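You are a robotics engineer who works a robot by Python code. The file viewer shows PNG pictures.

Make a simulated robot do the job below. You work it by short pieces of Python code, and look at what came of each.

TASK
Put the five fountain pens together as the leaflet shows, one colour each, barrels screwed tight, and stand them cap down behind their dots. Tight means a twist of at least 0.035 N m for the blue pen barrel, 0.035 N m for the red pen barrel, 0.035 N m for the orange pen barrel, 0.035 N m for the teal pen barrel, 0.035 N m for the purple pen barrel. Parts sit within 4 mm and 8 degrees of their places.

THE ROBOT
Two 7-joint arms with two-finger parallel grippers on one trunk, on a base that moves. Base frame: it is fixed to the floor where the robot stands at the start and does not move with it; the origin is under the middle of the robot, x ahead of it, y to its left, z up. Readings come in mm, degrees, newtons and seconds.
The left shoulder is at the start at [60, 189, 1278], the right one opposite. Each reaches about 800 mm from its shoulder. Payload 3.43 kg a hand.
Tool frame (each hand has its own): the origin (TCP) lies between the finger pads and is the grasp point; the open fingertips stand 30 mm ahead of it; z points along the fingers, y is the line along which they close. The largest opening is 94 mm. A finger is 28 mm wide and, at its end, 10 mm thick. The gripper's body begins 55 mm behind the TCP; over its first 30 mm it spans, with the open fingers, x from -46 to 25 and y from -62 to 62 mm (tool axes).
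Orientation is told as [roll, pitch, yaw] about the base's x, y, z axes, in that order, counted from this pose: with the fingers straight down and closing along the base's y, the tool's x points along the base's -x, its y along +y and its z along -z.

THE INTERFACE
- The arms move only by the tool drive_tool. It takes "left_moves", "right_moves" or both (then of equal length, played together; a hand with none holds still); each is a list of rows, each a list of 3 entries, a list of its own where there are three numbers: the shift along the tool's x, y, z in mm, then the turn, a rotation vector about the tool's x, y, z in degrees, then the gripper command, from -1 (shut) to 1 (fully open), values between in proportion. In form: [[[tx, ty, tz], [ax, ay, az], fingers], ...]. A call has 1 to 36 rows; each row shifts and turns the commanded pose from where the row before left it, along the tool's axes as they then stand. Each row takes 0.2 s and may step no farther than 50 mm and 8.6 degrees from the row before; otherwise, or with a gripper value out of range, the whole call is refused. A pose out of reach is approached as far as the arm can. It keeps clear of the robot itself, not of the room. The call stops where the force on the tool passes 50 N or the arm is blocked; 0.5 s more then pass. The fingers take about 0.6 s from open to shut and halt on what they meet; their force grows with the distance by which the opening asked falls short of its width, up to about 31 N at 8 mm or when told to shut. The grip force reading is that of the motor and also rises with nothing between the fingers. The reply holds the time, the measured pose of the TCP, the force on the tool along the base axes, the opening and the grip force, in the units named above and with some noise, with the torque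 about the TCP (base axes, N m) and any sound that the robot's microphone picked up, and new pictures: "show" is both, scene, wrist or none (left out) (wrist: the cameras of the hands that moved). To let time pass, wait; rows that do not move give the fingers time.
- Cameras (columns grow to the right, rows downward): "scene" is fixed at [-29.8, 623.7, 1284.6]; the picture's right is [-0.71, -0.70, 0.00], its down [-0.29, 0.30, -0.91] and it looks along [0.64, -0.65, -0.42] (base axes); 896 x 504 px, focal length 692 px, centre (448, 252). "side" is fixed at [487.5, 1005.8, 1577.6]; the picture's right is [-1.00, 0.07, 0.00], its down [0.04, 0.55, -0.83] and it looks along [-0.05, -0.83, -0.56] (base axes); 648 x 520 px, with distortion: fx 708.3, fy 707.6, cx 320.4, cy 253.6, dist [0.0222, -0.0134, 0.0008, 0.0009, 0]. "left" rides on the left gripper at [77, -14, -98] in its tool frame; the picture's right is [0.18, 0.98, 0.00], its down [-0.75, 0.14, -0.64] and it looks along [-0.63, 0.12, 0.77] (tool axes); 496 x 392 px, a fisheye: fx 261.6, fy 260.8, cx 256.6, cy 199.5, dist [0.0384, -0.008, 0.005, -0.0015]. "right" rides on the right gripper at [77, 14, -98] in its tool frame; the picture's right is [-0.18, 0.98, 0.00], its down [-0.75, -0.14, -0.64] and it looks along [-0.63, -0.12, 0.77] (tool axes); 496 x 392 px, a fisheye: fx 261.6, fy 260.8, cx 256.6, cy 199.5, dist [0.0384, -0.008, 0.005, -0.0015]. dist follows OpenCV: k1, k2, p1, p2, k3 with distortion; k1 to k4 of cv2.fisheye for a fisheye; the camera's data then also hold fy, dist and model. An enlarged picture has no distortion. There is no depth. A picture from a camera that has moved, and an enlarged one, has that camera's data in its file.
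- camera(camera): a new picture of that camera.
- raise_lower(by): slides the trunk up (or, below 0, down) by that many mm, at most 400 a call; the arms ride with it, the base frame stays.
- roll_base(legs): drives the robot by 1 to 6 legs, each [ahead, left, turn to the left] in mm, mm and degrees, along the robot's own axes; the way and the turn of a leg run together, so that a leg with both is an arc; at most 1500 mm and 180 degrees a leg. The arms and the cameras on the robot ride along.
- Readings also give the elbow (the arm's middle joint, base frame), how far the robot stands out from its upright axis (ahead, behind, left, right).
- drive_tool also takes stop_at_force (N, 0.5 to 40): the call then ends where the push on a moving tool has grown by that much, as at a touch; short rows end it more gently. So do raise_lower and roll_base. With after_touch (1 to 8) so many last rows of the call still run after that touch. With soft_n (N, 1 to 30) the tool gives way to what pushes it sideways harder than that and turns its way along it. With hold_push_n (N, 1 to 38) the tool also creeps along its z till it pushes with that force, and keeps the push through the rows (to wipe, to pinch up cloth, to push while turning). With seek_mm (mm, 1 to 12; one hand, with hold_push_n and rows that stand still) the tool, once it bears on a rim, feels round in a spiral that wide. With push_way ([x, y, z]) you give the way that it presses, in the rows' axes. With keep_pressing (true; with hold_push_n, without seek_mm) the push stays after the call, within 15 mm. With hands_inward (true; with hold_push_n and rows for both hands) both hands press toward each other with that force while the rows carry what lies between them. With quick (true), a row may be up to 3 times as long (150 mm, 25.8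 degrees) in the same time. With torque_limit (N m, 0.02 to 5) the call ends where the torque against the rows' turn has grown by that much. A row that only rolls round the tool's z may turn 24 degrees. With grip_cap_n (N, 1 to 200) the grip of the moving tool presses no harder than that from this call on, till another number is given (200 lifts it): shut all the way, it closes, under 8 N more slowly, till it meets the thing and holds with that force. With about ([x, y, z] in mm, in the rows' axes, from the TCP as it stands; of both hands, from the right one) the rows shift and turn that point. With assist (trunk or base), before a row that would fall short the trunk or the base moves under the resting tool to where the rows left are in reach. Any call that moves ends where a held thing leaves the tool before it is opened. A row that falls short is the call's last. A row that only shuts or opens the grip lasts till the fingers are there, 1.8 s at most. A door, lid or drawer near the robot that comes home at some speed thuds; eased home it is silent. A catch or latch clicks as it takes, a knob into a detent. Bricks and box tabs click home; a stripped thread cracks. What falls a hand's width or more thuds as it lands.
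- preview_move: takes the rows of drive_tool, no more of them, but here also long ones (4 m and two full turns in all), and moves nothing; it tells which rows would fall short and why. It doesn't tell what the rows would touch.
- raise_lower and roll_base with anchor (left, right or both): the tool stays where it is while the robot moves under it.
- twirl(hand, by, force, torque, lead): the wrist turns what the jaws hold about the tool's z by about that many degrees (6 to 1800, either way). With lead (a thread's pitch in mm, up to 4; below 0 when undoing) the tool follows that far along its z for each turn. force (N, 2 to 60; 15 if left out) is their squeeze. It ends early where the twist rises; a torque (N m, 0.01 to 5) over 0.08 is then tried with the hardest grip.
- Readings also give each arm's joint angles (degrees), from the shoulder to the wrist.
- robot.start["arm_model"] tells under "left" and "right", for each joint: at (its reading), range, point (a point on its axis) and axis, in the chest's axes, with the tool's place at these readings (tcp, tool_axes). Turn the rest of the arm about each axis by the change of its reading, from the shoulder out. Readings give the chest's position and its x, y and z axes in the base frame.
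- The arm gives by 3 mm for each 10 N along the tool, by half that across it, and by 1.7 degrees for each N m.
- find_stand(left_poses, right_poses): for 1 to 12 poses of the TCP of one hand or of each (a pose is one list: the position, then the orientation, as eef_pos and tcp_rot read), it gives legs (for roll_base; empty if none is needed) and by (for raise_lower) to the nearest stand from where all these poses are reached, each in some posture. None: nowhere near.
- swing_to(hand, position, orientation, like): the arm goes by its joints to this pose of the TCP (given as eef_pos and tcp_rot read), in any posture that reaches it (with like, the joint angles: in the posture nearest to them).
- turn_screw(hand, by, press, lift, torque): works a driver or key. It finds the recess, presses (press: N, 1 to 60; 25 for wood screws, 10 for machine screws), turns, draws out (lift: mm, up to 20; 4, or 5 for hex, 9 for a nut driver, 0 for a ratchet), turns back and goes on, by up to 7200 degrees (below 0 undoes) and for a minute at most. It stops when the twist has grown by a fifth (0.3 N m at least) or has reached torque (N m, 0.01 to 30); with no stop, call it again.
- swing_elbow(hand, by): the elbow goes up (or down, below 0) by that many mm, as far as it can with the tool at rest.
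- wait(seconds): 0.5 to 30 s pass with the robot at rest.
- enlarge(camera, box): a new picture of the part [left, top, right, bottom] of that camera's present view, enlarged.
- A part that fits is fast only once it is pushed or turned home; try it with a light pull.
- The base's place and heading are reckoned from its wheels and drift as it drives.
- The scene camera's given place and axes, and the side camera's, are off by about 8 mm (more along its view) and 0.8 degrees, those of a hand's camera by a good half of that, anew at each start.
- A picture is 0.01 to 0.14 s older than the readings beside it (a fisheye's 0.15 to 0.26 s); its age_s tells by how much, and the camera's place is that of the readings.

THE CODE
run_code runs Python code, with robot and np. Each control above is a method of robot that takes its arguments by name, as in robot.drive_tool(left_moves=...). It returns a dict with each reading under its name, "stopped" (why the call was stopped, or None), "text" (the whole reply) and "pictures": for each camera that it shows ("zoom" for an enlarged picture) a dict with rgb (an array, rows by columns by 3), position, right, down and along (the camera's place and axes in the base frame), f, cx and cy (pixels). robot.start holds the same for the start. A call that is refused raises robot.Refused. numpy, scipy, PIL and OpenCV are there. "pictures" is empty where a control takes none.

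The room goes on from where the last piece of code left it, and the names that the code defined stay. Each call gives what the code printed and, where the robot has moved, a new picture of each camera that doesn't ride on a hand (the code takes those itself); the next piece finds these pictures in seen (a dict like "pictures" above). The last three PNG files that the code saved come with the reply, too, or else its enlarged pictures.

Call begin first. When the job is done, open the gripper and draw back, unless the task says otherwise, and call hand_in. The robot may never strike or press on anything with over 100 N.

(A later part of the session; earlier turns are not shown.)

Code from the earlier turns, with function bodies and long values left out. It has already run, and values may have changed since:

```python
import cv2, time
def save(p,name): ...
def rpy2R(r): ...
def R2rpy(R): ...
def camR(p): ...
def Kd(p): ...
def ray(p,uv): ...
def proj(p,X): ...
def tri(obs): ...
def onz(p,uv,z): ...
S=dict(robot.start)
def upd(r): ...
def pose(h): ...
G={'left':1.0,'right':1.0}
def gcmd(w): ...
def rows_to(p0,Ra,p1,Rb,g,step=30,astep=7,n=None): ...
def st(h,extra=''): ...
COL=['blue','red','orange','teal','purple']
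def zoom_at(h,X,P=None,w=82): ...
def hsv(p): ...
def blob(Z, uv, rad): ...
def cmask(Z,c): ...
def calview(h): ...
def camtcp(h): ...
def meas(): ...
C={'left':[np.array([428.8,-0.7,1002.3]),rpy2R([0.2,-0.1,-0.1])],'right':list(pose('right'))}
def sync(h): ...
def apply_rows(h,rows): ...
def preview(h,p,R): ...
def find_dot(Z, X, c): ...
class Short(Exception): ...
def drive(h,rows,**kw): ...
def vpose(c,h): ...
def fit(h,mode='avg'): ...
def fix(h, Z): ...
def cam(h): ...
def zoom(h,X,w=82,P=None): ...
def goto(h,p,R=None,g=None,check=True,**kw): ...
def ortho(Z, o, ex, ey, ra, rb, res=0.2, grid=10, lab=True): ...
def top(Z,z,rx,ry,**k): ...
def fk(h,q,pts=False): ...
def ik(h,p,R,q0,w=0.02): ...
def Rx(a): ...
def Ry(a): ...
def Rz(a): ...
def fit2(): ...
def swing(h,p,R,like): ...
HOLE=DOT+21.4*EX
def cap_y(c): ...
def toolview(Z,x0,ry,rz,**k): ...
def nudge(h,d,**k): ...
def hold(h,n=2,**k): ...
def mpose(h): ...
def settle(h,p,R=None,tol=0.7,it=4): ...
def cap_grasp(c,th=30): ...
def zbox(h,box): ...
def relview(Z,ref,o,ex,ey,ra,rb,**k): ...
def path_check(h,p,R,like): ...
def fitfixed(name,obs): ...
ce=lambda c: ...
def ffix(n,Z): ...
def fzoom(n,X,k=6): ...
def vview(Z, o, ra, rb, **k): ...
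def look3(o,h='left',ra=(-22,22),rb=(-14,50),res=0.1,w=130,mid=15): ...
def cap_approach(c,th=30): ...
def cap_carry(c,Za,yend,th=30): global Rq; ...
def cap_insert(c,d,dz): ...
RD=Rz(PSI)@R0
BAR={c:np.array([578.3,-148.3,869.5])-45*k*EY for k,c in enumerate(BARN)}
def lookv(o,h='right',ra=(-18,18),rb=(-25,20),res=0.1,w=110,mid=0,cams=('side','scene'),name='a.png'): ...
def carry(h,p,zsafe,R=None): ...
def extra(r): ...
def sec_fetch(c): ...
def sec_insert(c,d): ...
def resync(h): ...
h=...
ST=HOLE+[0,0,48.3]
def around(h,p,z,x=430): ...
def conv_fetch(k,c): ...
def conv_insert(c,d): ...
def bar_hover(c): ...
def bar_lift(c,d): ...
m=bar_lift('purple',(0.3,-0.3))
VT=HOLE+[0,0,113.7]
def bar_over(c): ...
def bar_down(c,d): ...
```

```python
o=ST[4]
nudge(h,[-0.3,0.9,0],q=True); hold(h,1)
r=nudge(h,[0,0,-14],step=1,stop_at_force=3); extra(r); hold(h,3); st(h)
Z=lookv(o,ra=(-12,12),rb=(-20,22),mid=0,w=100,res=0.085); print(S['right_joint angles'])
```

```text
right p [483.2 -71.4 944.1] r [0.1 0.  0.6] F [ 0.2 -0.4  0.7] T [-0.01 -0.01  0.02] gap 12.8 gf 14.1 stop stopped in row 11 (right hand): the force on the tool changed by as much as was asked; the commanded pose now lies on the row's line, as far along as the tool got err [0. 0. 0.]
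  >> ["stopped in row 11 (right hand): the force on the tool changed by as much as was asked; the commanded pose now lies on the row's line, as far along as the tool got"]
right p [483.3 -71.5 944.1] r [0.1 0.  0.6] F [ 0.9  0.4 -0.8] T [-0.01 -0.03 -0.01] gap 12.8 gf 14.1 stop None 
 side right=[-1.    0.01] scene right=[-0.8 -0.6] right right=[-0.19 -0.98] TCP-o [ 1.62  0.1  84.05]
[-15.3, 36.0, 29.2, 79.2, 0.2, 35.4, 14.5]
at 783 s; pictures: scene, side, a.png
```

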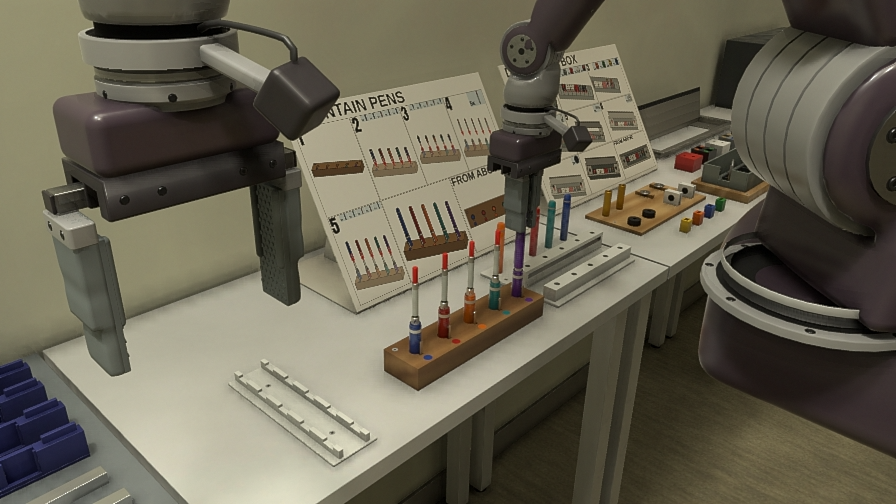

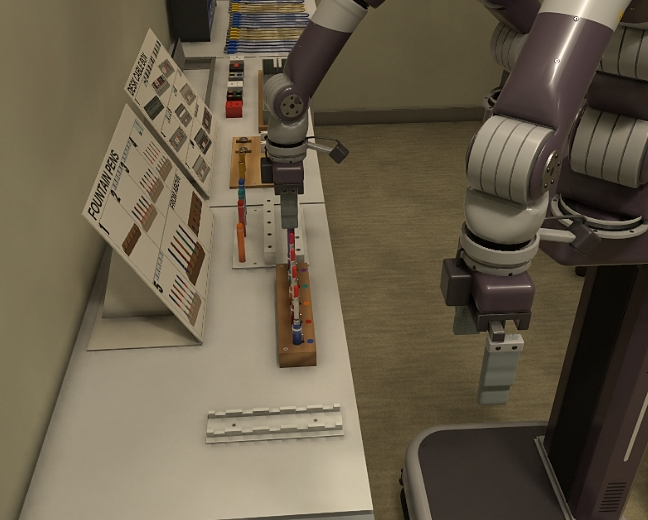

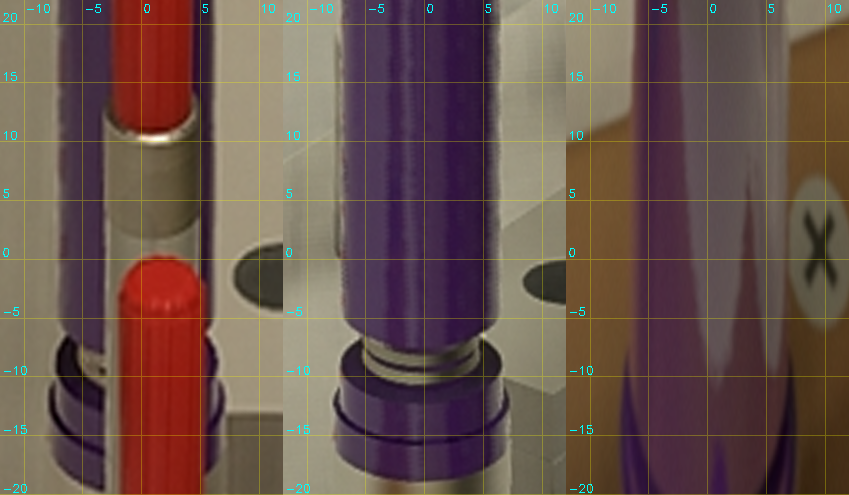

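```python
def gapview(c,k=0.05):
    o=ST[COL.index(c)]; Z=fzoom('scene',o+[0,0,-15]); return vview(Z,o,(-12,12),(-36,2),res=k*1.4,grid=5)[0]
ims=[gapview('purple')]
r=drive(h,[[[0,0,0],[0,0,0],-1]]*2+[[[0,0,0],[0,0,8],-1]]*15,hold_push_n=2,torque_limit=0.06); extra(r); st(h); print(S['right_joint angles'])
ims.append(gapview('purple'))
save(np.hstack(ims),'a.png'); print([l for l in r['text'].split('\n') if 'allow' in l])
```

```text
right p [482.9 -71.1 943.3] r [   0.     0.  -119.1] F [-1.1 -0.4  1.8] T [-0.06  0.15  0.01] gap 12.8 gf 14.6 stop None 
[-15.4, 36.1, 29.3, 79.0, 0.1, 35.5, 134.5]
["right joints allow a turn about the tool's z of: [30.0, -300.0]"]
at 787 s; pictures: scene, side, a.png
```

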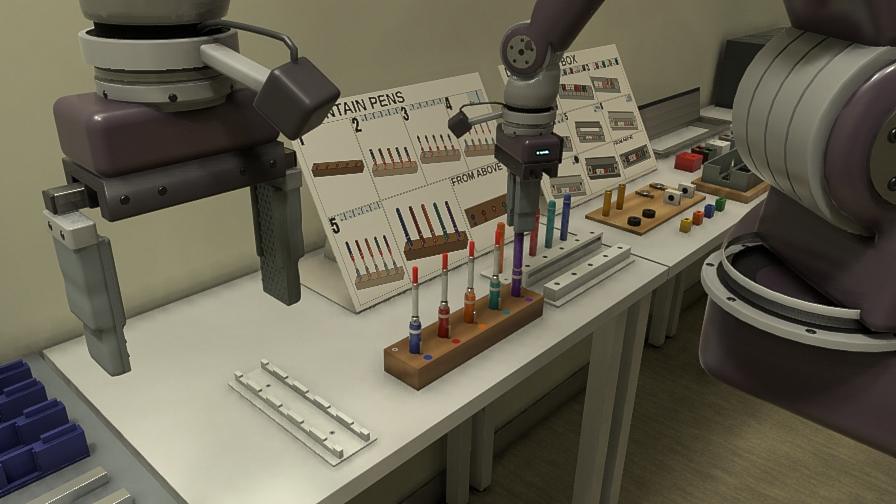

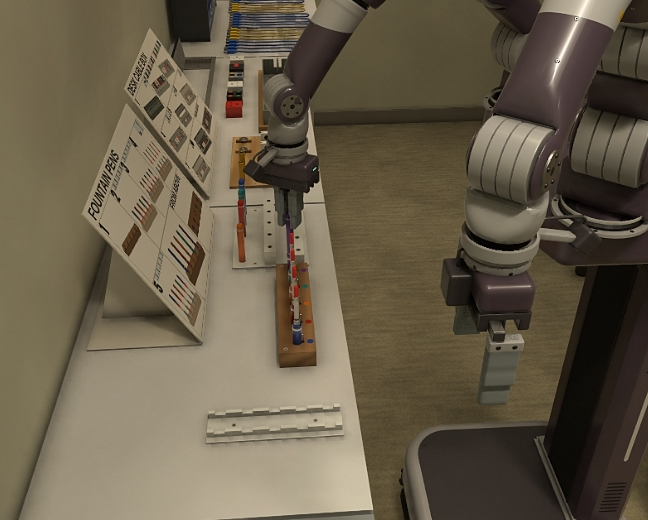

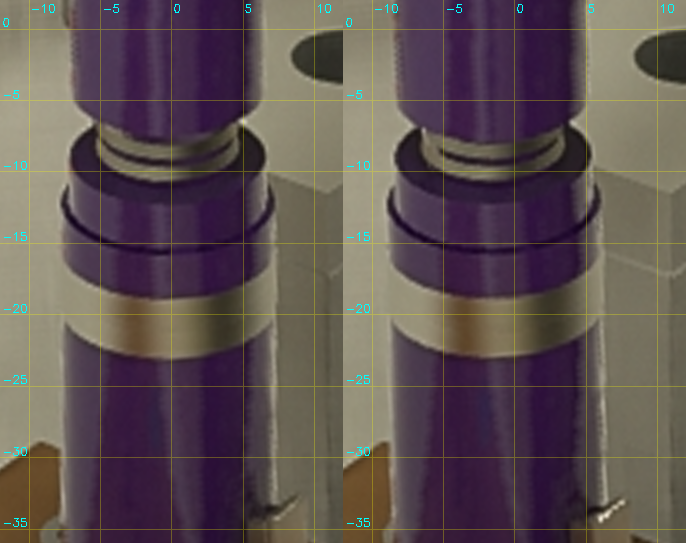

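```python
G[h]=gcmd(23); hold(h,1); hold(h,2)
drive(h,[[[0,0,0],[0,0,-15],G[h]]]*8); resync(h)
pc=HOLE[4]+[0.2,0,0]; pc[2]=943.5
settle(h,pc,RD,tol=0.5)
ims.append(gapview('purple'))
o=np.array([pc[0]-0.2,pc[1],938])
Z=lookv(o,ra=(-18,18),rb=(-50,10),mid=-15,w=110,res=0.12,name='b.png')
save(np.hstack(ims),'a.png')
```

```text
settled [481.68 -72.01 943.95] err [ 0.16  0.42 -0.45] [-0.22 -0.18 -0.42]
 side right=[-1.    0.01] scene right=[-0.8 -0.6] right right=[-0.19 -0.98] TCP-o [ 0.55 -0.07  4.33]
at 793 s; pictures: scene, side, b.png, a.png
```

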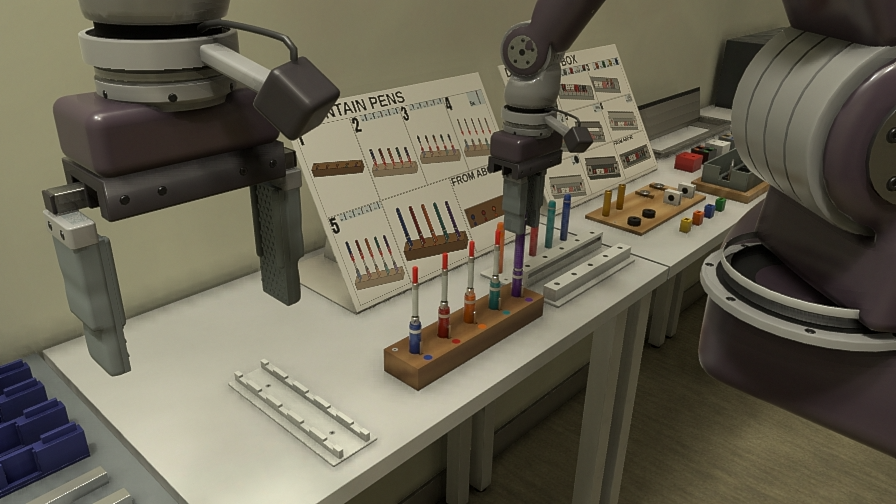

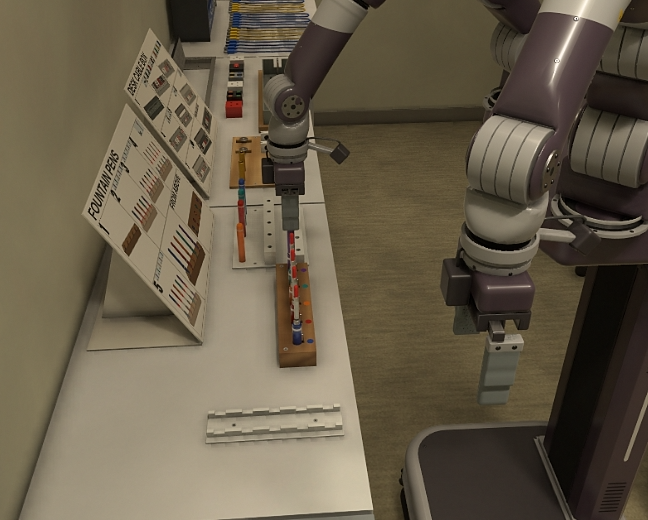

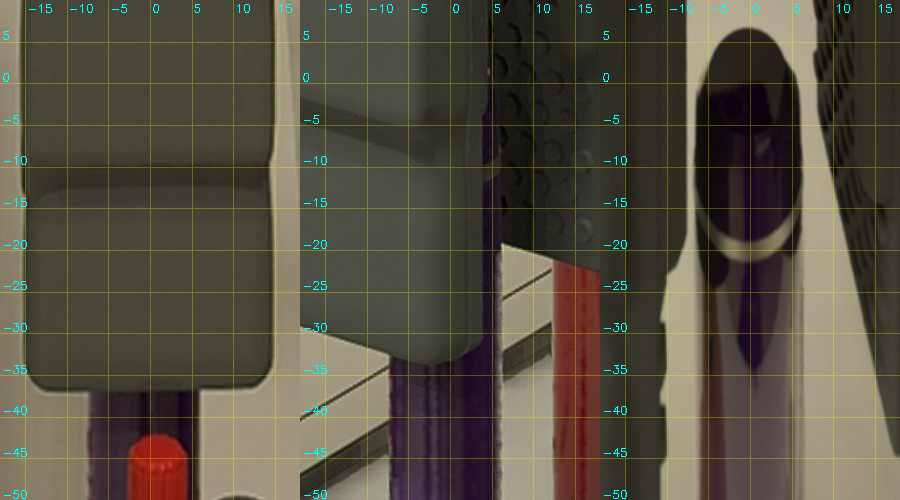

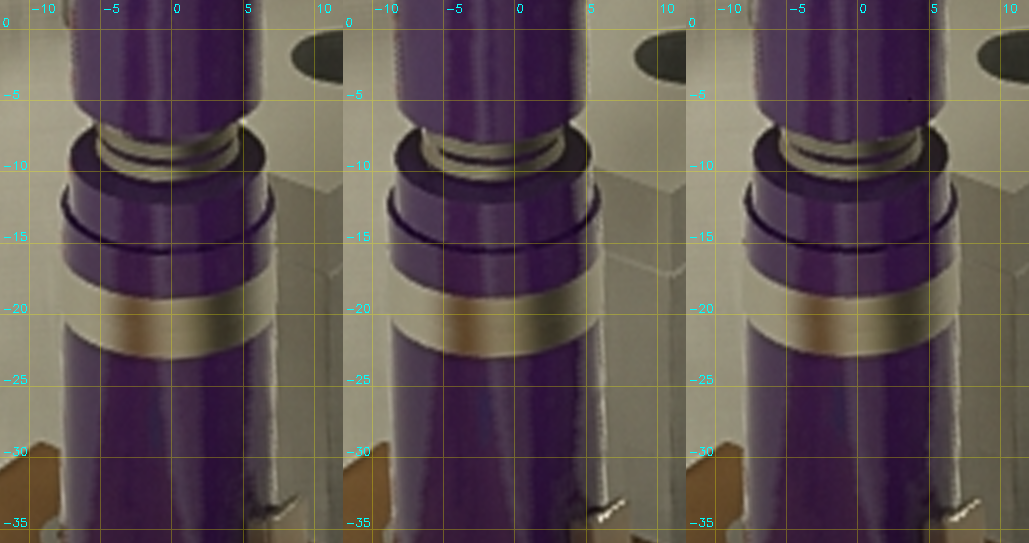

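```python
def tw(by,force=10,torque=0.05,lead=1.2):
    r=upd(robot.twirl(hand='right',by=by,force=force,torque=torque,lead=lead)); extra(r); resync('right'); G['right']=gcmd(S['right_finger_gap']); st('right',str(S['right_joint angles'][6])); return r
r=tw(360); ims=[ims[-1],gapview('purple')]; save(np.hstack(ims),'a.png'); print(r.keys())
```

```text
>> ['fingers rolled: 360.0', 'strokes: 4']
right p [482.1 -71.7 941.1] r [-0.3 -0.1  0.4] F [ 0.   0.1 -0.5] T [ 0.01  0.03 -0.02] gap 21.6 gf 0.1 stop None 15.6
dict_keys(['stopped', 'text', 'clock', 'left_eef_pos', 'left_tcp_rot', 'left_contact_force', 'left_mean force', 'left_ft_torque', 'left_finger_gap', 'left_finger_force', 'left_joint angles', 'left_elbow', 'right_eef_pos', 'right_tcp_rot', 'right_contact_force', 'right_mean force', 'right_ft_torque', 'right_finger_gap', 'right_finger_force', 'right_joint angles', 'right_elbow', 'trunk travel left (down, up)', 'robot x, y, heading', 'stands out', 'chest position', 'chest axes', 'fingers rolled', 'strokes', 'pictures'])
at 817 s; pictures: scene, side, a.png
```

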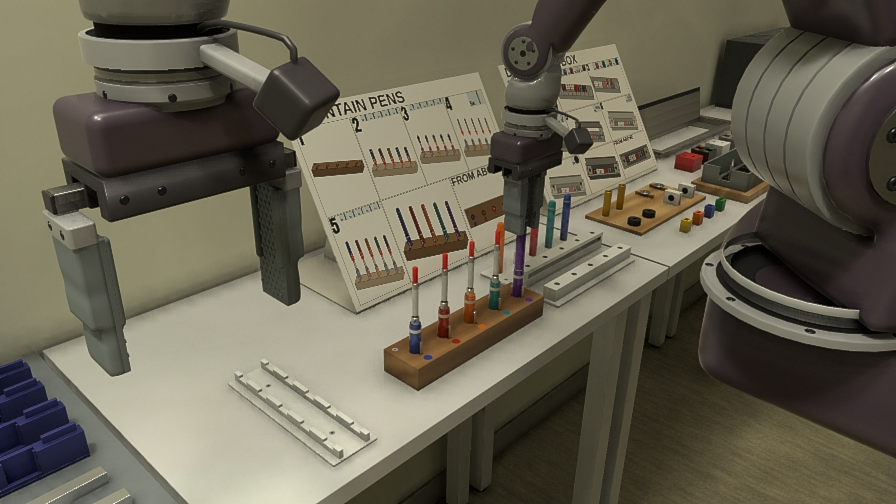

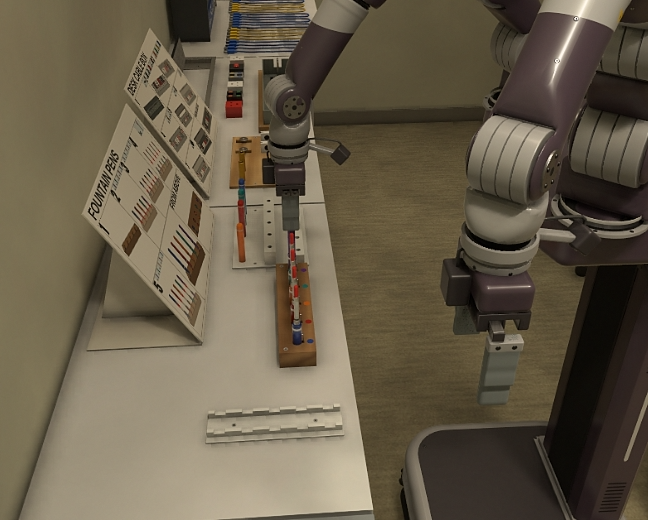

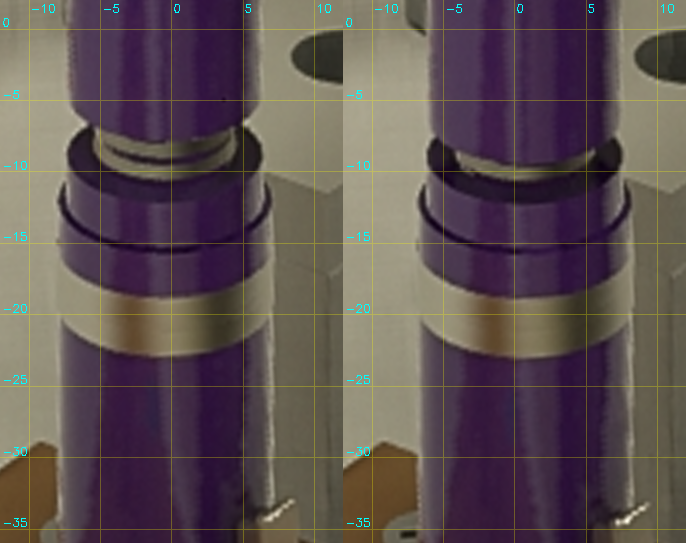

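```python
r=tw(720,lead=1.5); ims=[ims[-1],gapview('purple')]; save(np.hstack(ims),'a.png'); print(r['text'])
```

```text
>> ['fingers rolled: 637.0', 'strokes: 6', 'stopped: the twist at the wrist rose to the torque asked for']
right p [481.6 -72.5 941. ] r [ -0.5  -0.9 -54.4] F [ 0.8  0.9 -0.7] T [-0.02 -0.01  0.02] gap 21.5 gf 0.0 stop the twist at the wrist rose to the torque asked for 71.5
clock: 861.4
left_eef_pos: [296.7, 469.1, 1098.7]
left_tcp_rot: [0.1, -0.1, 0.2]
left_contact_force: [-0.7, -0.5, -1.0]
left_mean force: [0.0, -0.13, 0.38]
left_ft_torque: [-0.04, 0.05, -0.03]
left_finger_gap: 93.6
left_finger_force: 0.0
left_joint angles: [49.7, 19.2, 4.1, 111.0, 0.0, 45.5, -49.5]
left_elbow: [153.7, 301.8, 1467.2]
right_eef_pos: [481.6, -72.5, 941.0]
right_tcp_rot: [-0.5, -0.9, -54.4]
right_contact_force: [0.8, 0.9, -0.7]
right_mean force: [-0.16, -0.04, 0.01]
right_ft_torque: [-0.02, -0.01, 0.02]
right_finger_gap: 21.5
right_finger_force: 0.0
right_joint angles: [-15.8, 36.1, 29.8, 78.9, -1.7, 35.3, 71.5]
right_elbow: [303.6, -117.9, 1349.7]
trunk travel left (down, up): [-759.0, 231.0]
robot x, y, heading: [-1.9, 1.1, 0.0]
stands out: [536.0, 230.0, 531.0, 268.0]
chest position: [2.3, 1.6, 1187.1]
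chest axes: [[1.0, 0.0, -0.0015], [0.0, 1.0, -0.0011], [0.0015, 0.0011, 1.0]]
fingers rolled: 637.0
strokes: 6
stopped: the twist at the wrist rose to the torque asked for
at 861 s; pictures: scene, side, a.png
```

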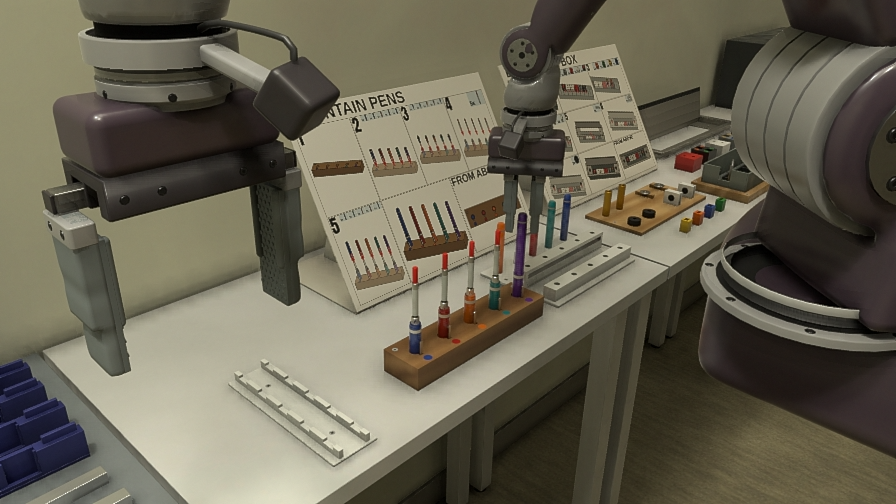

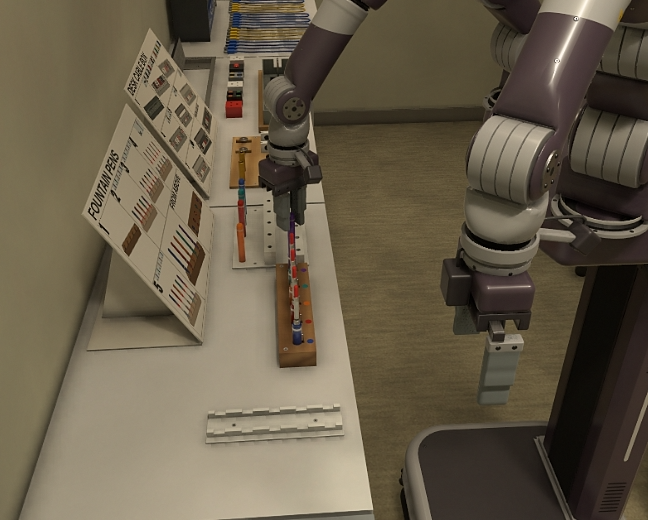

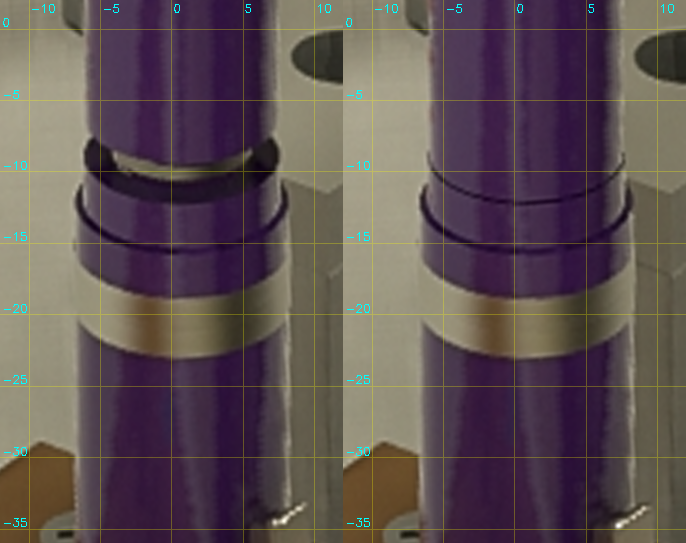

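```python
def tz(n=12):
    T=[];F=[]
    for i in range(n):
        r=upd(robot.wait(seconds=0.5)); extra(r); T.append(r['right_ft_torque']); F.append(r['right_mean force'])
    return np.mean(T,0),np.std(T,0)[2]/np.sqrt(n),np.mean(F,0)
t=time.time()
b,sd,F=tz(24); print('base',np.round(b*1000),round(sd*1000,1),F,time.time()-t)
G[h]=-1; hold(h,1,grip_cap_n=10); hold(h,3); st(h)
a=0
for k in range(16):
    T,sd,F=tz(10); print(a,S['right_tcp_rot'][2],np.round((T-b)*1000),round(sd*1000,1),F)
    if T[2]-b[2]>0.045: break
    r=drive(h,[[[0,0,0],[0,0,0.5],-1]]*2); extra(r); a+=1
```

```text
base [-1. -2. -5.] 4.9 [-0.03  0.07  0.07] 9.635037422180176
right p [481.5 -72.4 941. ] r [ -0.4  -0.8 -54.4] F [0.2 0.1 0.5] T [ 0.04 -0.02  0.  ] gap 12.6 gf 8.2 stop None 
0 -54.4 [ 43. -14.   0.] 6.8 [0.07 0.27 0.02]
1 -55.4 [-12.  15.   9.] 6.8 [ 0.05 -0.24  0.03]
2 -56.4 [-7.  7. 16.] 5.0 [-0.08 -0.12  0.03]
3 -57.2 [-6. -6. 20.] 7.0 [ 0.01 -0.24 -0.01]
4 -58.4 [13.  4. 11.] 5.7 [-0.05 -0.06  0.04]
5 -59.2 [-14.  10.  15.] 6.5 [-0.08 -0.14  0.  ]
6 -60.6 [-26.   8.  19.] 7.0 [-0.14 -0.24  0.04]
7 -61.4 [ -8. -17.   9.] 7.5 [ 0.06 -0.24  0.09]
8 -62.3 [-7.  4. 18.] 6.3 [ 0.09 -0.17 -0.07]
9 -63.3 [-4. 15. 21.] 6.4 [-0.08 -0.2   0.03]
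10 -64.2 [-4. -3. 18.] 4.5 [-0.11 -0.24  0.09]
11 -65.2 [-11.  27.  14.] 7.1 [-0.11 -0.37  0.01]
12 -66.2 [27. -5. 18.] 8.8 [ 0.11  0.23 -0.05]
13 -67.5 [-65.  14.   3.] 5.3 [-0.13 -0.57  0.03]
14 -68.4 [ 2.  9. 16.] 7.7 [-0.1  -0.02  0.09]
15 -69.6 [13. -0. 11.] 6.4 [-0.04 -0.04 -0.08]
at 968 s; pictures: scene, side
```

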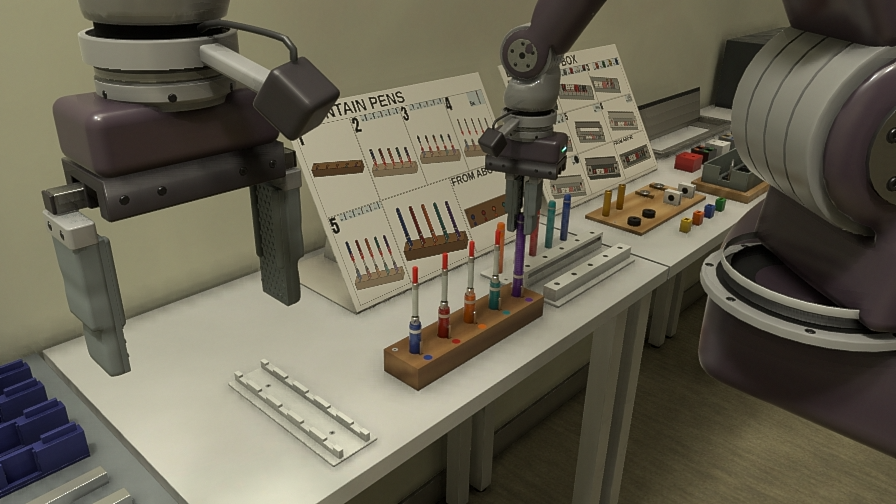

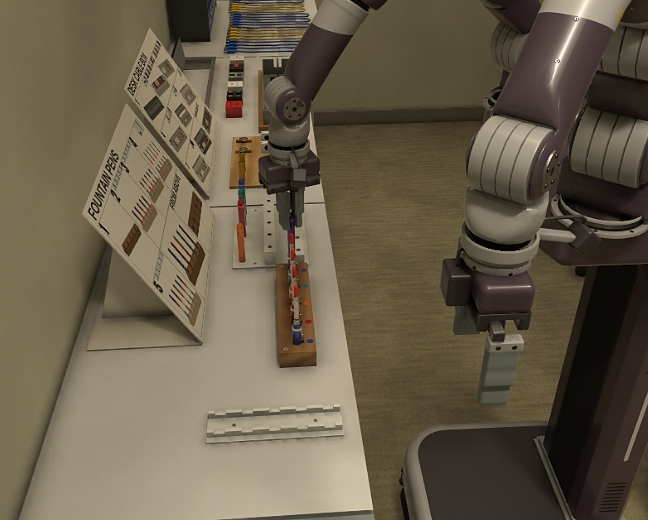

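```python
G[h]=gcmd(23); hold(h,1); hold(h,2)
drive(h,[[[0,0,0],[0,0,-14],G[h]]]*5); resync(h)
pc[2]=941; settle(h,pc,RD,tol=0.6,it=3)
r=drive(h,[[[0,0,0],[0,0,2],G[h]]]*15,torque_limit=0.04); extra(r); st(h)
drive(h,[[[0,0,0],[0,0,-15],G[h]]]*2)
G[h]=-1; hold(h,1,grip_cap_n=15); hold(h,3); st(h)
r=drive(h,[[[0,0,0],[0,0,2],-1]]*12,torque_limit=0.04); extra(r); st(h)
ims=[ims[-1],gapview('purple')]; save(np.hstack(ims),'a.png')
```

```text
settled [482.95 -71.42 940.5 ] err [-1.12 -0.17  0.5 ] [-0.09  0.16 -0.2 ]
right p [480.1 -70.5 941.5] r [  0.2  -0.2 -29.2] F [ 0.6 -0.5 -0.4] T [-0.02  0.01 -0.01] gap 22.6 gf 0.2 stop None 
right p [480.6 -72.7 942.8] r [-0.1  0.   0.4] F [-0.2 -0.9  0.1] T [-0.04  0.   -0.05] gap 12.4 gf 14.3 stop None 
  >> ['stopped in row 7 (right hand): the torque grew by the amount asked; the commanded pose is now the measured one']
right p [480.8 -71.5 942.3] r [  0.    0.  -10.5] F [0.1 0.8 0.1] T [0.04 0.01 0.  ] gap 12.4 gf 14.5 stop stopped in row 7 (right hand): the torque grew by the amount asked; the commanded pose is now the measured one
at 981 s; pictures: scene, side, a.png
```

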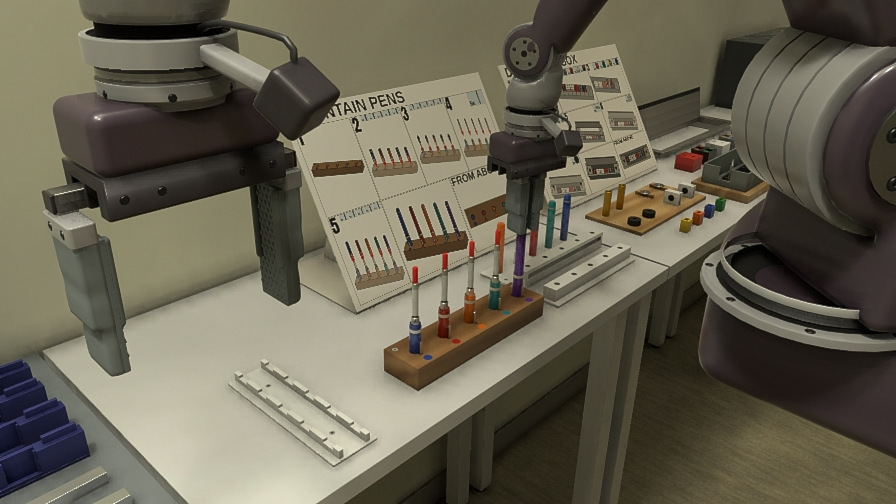

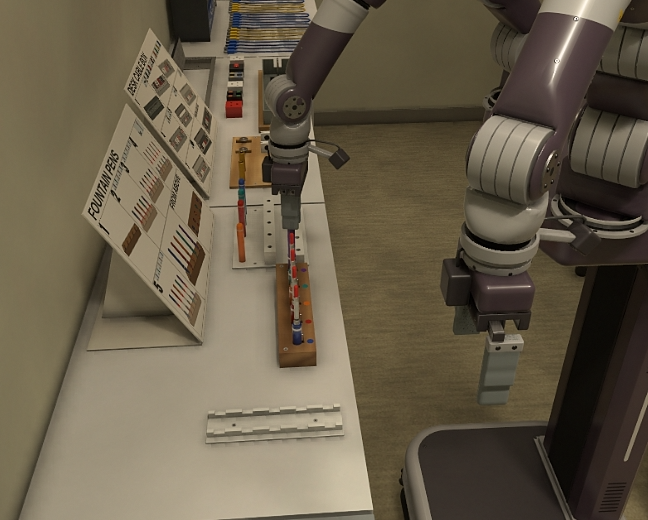

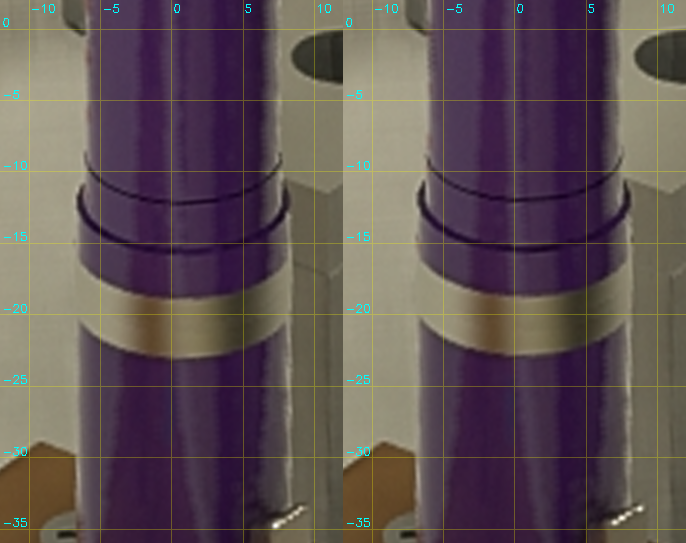

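```python
T,sd,F=tz(20); print('rest',np.round(T*1000),round(sd*1000,1),F)
y0=S['right_tcp_rot'][2]
r=drive(h,[[[0,0,0],[0,0,2],-1]]*10,torque_limit=0.055); extra(r); st(h); print('turned',y0-S['right_tcp_rot'][2])
TT=[upd(robot.wait(seconds=0.5))['right_ft_torque'][2] for i in range(20)]; print(TT,np.mean(TT))
```

```text
rest [14.  6. 10.] 3.4 [-0.    0.04  0.03]
right p [480.9 -71.6 942.3] r [  0.2   0.1 -30.1] F [-0.2  0.9  0.5] T [ 0.04 -0.01  0.02] gap 12.4 gf 14.7 stop None 
turned 19.700000000000003
[0.05, 0.01, -0.01, -0.01, 0.0, 0.0, 0.02, 0.01, 0.0, 0.0, -0.01, 0.0, -0.01, 0.02, 0.04, 0.0, 0.03, 0.02, 0.03, 0.0] 0.009499999999999998
at 1004 s; pictures: scene, side
```

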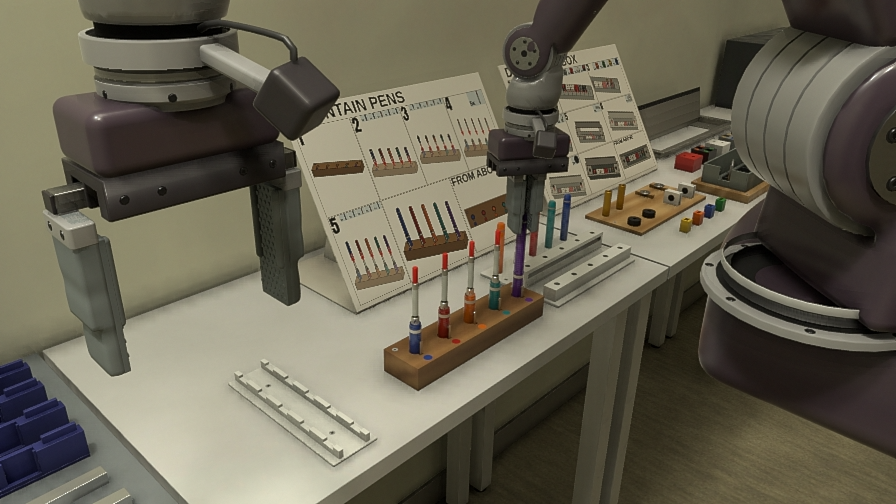

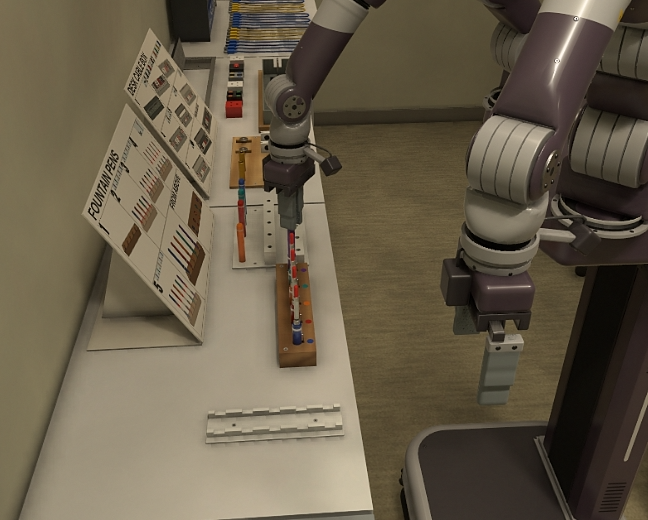

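```python
y0=S['right_tcp_rot'][2]
r=drive(h,[[[0,0,0],[0,0,2],-1]]*36,torque_limit=0.055); extra(r); st(h); print('turned',y0-S['right_tcp_rot'][2])
TT=[upd(robot.wait(seconds=0.5))['right_ft_torque'][2] for i in range(12)]; print(TT,np.mean(TT))
ims=[ims[-1],gapview('purple')]; save(np.hstack(ims),'a.png')
```

```text
right p [481.5 -73.3 942.7] r [  -0.1    0.4 -102.2] F [0.5 1.5 1. ] T [ 0.09 -0.03  0.06] gap 12.4 gf 14.6 stop None 
turned 72.1
[0.04, 0.02, 0.01, 0.01, 0.01, 0.01, -0.01, 0.03, 0.03, 0.0, -0.02, 0.04] 0.014166666666666668
at 1021 s; pictures: scene, side, a.png
```

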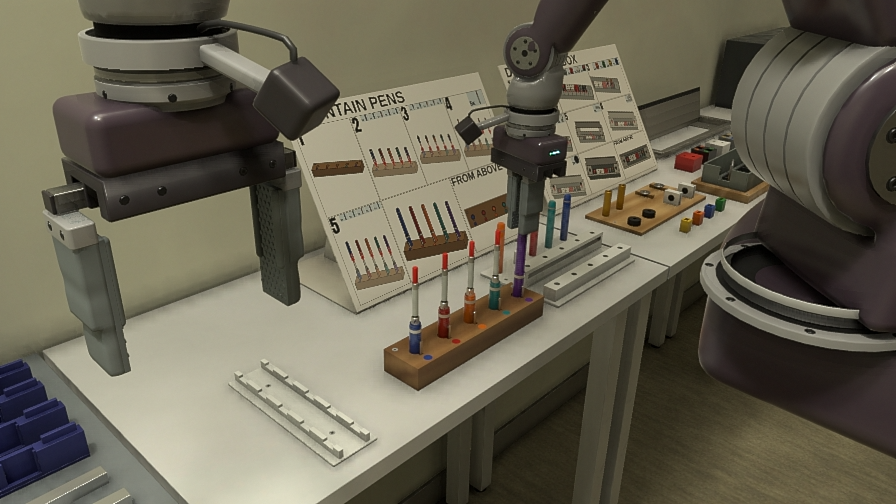

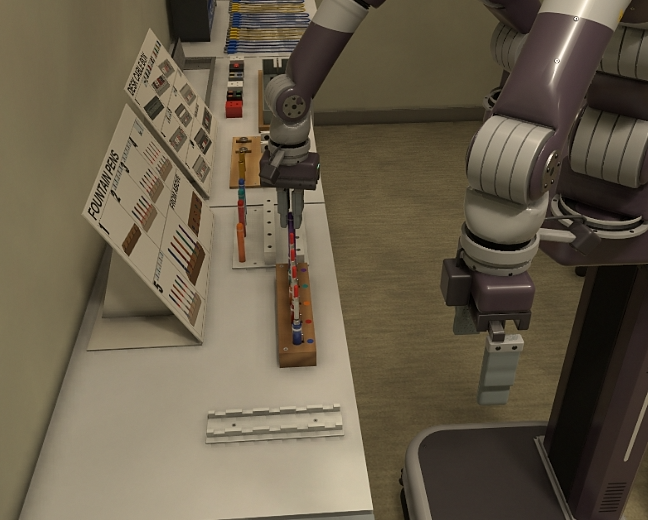

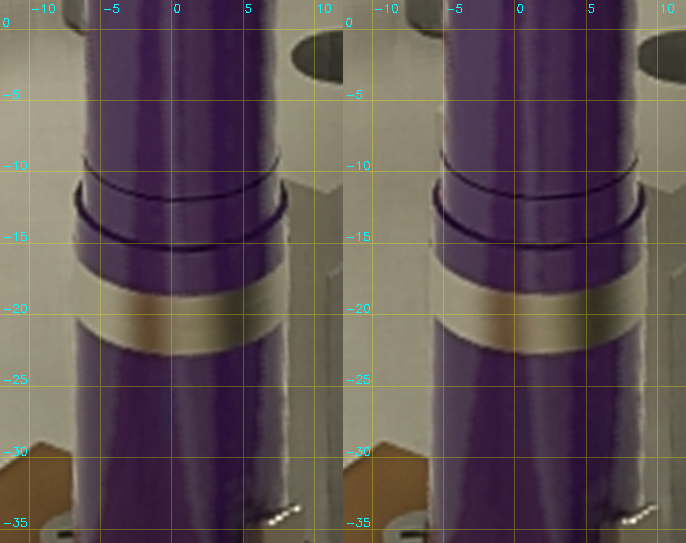

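```python
G[h]=gcmd(23); extra(hold(h,1)); extra(hold(h,2))
drive(h,[[[0,0,0],[0,0,-17],G[h]]]*6); resync(h)
settle(h,pc,RD,tol=0.6,it=3)
G[h]=-1; extra(hold(h,1,grip_cap_n=22)); extra(hold(h,3)); st(h)
y0=S['right_tcp_rot'][2]
r=drive(h,[[[0,0,0],[0,0,2],-1]]*20,torque_limit=0.06); extra(r); st(h); print('turned',y0-S['right_tcp_rot'][2])
TT=[]
for i in range(8):
    r=upd(robot.wait(seconds=0.5)); extra(r); TT.append(r['right_ft_torque'][2])
print(TT,np.mean(TT))
ims=[ims[-1],gapview('purple')]; save(np.hstack(ims),'a.png')
```

```text
settled [482.47 -72.25 939.62] err [-0.63  0.66  1.38] [ 0.27  0.2  -0.02]
right p [480.4 -72.6 941. ] r [0.1 0.1 0.8] F [ 0.6 -0.3  2.2] T [ 0.05 -0.06  0.02] gap 12.4 gf 18.1 stop None 
right p [480.8 -72.4 941.1] r [ -0.2   0.  -39.2] F [0.8 0.1 0.2] T [-0.08  0.01  0.03] gap 12.4 gf 19.4 stop None 
turned 40.0
[-0.02, 0.03, 0.01, 0.02, 0.01, 0.01, 0.0, 0.01] 0.008749999999999999
at 1039 s; pictures: scene, side, a.png
```

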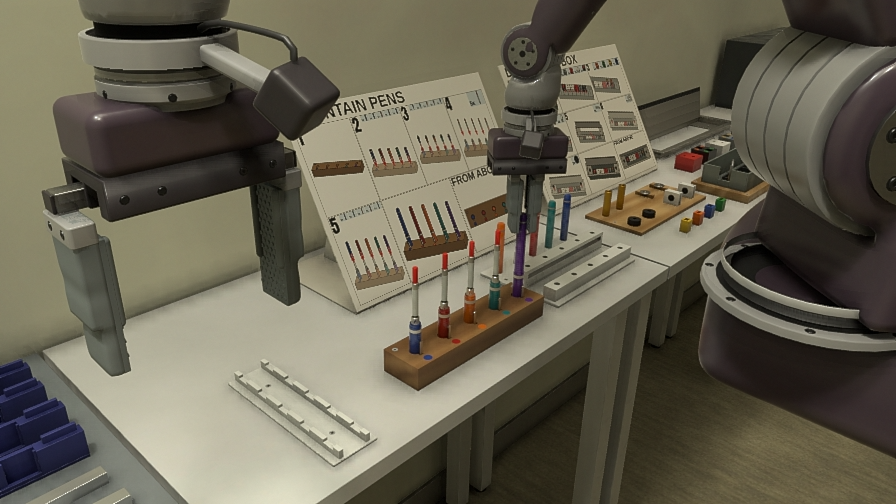

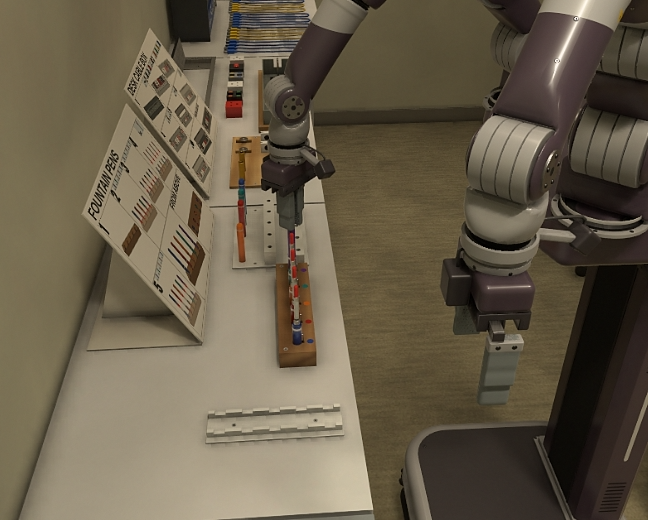

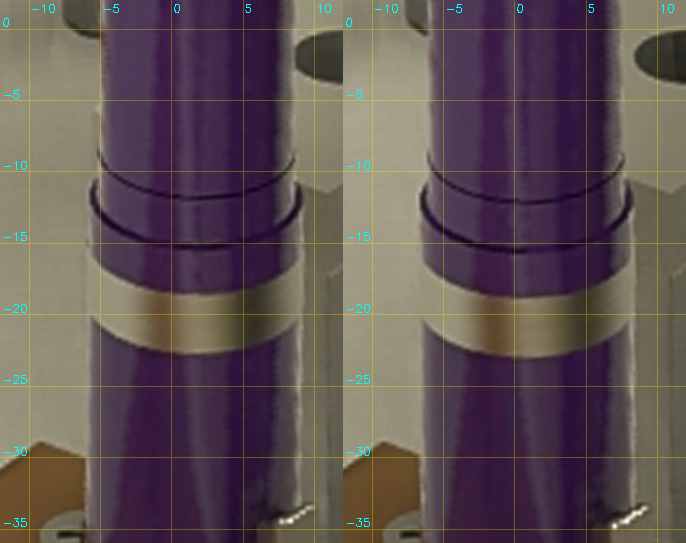

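```python
extra(hold(h,2,grip_cap_n=15)); st(h)
y0=S['right_tcp_rot'][2]
r=drive(h,[[[0,0,0],[0,0,4],-1]]*8,torque_limit=0.06); extra(r); st(h); print('turned',y0-S['right_tcp_rot'][2])
TT=[]
for i in range(8):
    r=upd(robot.wait(seconds=0.5)); extra(r); TT.append(r['right_ft_torque'][2])
print(TT,np.mean(TT))
```

```text
right p [480.9 -72.3 941.1] r [ -0.1  -0.1 -39.2] F [-1.2 -1.2 -0.5] T [-0.01  0.07  0.  ] gap 12.5 gf 15.7 stop None 
  >> ['stopped in row 4 (right hand): the torque grew by the amount asked; the commanded pose is now the measured one']
right p [481.  -72.3 941.1] r [ -0.3   0.  -48.1] F [-0.3 -0.3 -0.7] T [ 0.02 -0.01  0.01] gap 12.5 gf 15.2 stop stopped in row 4 (right hand): the torque grew by the amount asked; the commanded pose is now the measured one 
turned 8.899999999999999
[0.01, 0.03, 0.02, 0.02, 0.03, -0.01, -0.01, 0.01] 0.0125
at 1045 s; pictures: scene, side
```

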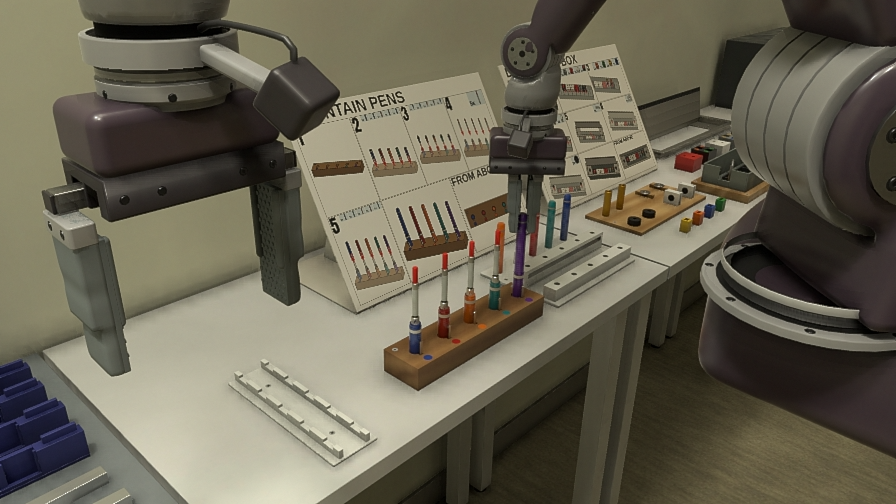

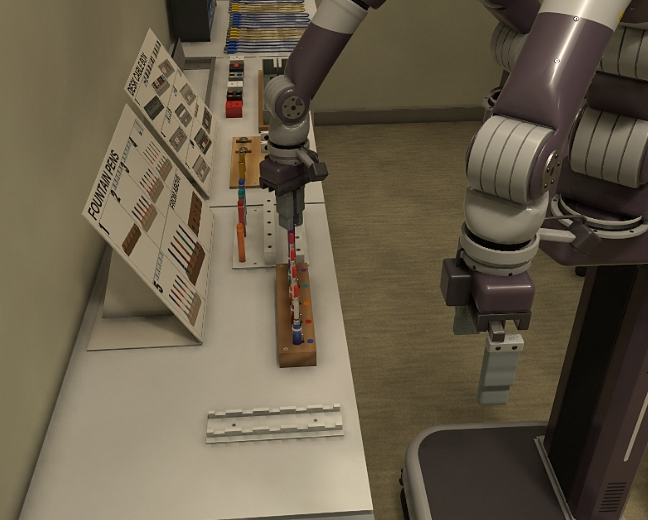

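```python
y0=S['right_tcp_rot'][2]
ims=[gapview('purple')]
r=drive(h,[[[0,0,0],[0,0,-2],-1]]*24,torque_limit=0.035); extra(r); st(h); print('turned',y0-S['right_tcp_rot'][2])
TT=[]
for i in range(20):
    r=upd(robot.wait(seconds=0.5)); extra(r); TT.append(r['right_ft_torque'][2])
print(TT,np.mean(TT))
ims.append(gapview('purple')); save(np.hstack(ims),'a.png')
```

```text
right p [480.9 -72.2 941.3] r [ 0.2  0.4 -0.1] F [ 0.2 -0.5 -0.4] T [ 0.03 -0.03 -0.04] gap 12.4 gf 15.5 stop None 
turned -48.0
[0.01, -0.02, 0.0, -0.01, -0.03, -0.03, -0.04, 0.0, -0.01, -0.02, -0.03, 0.0, -0.03, 0.0, 0.0, -0.01, -0.02, -0.01, 0.0, -0.02] -0.013500000000000002
at 1063 s; pictures: scene, side, a.png
```

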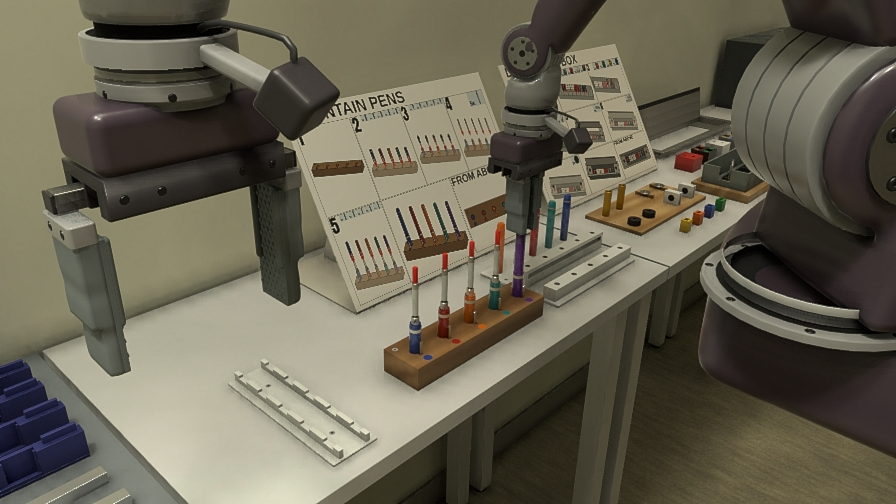

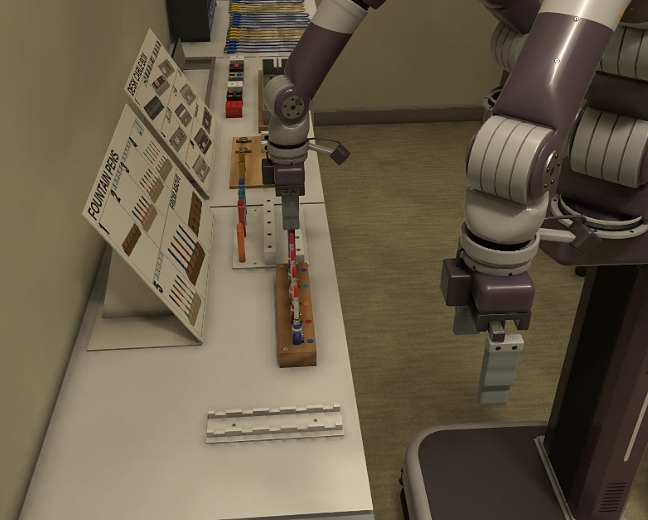

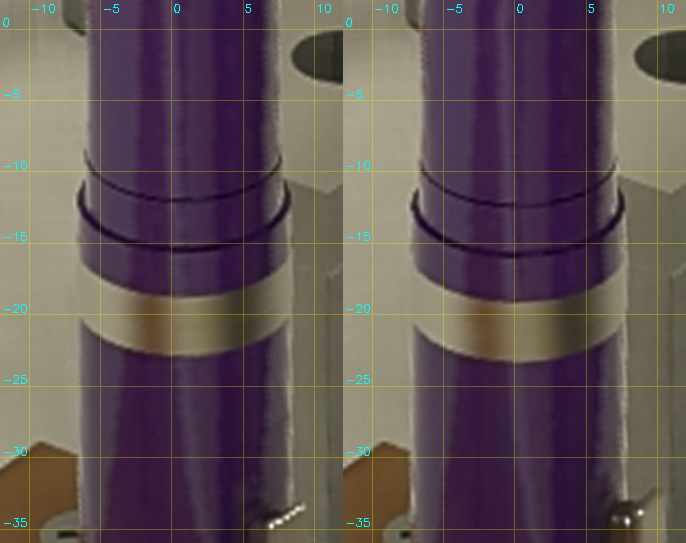

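```python
r=nudge(h,[0,0,-3],step=1); extra(r)
FF=[]
for i in range(12):
    r=upd(robot.wait(seconds=0.5)); extra(r); FF.append((r['right_mean force'][2],r['right_eef_pos'][2]))
print(FF)
r=nudge(h,[0,0,2],step=1); extra(r); print(robot.wait(seconds=0.5)['right_mean force'])
```

```text
right p [481.9 -72.9 942. ] r [ 0.3  0.3 -0.2] F [-0.3  0.9  5.9] T [0.09 0.01 0.03] gap 12.4 gf 15.7 stop None err [ 0.9 -0.6  3.9]
[(5.98, 942.0), (5.89, 942.0), (5.88, 942.0), (5.96, 942.0), (5.75, 942.0), (6.03, 942.0), (5.52, 942.0), (5.72, 942.0), (5.28, 942.0), (5.69, 942.0), (6.0, 942.0), (5.9, 942.0)]
right p [482.3 -72.8 942.2] r [ 0.2  0.2 -0.2] F [-0.1 -0.1  2.9] T [ 0.09 -0.06  0.01] gap 12.4 gf 15.7 stop None err [ 1.3 -0.5  2.1]
[0.53, 0.81, 2.3]
at 1071 s; pictures: scene, side
```

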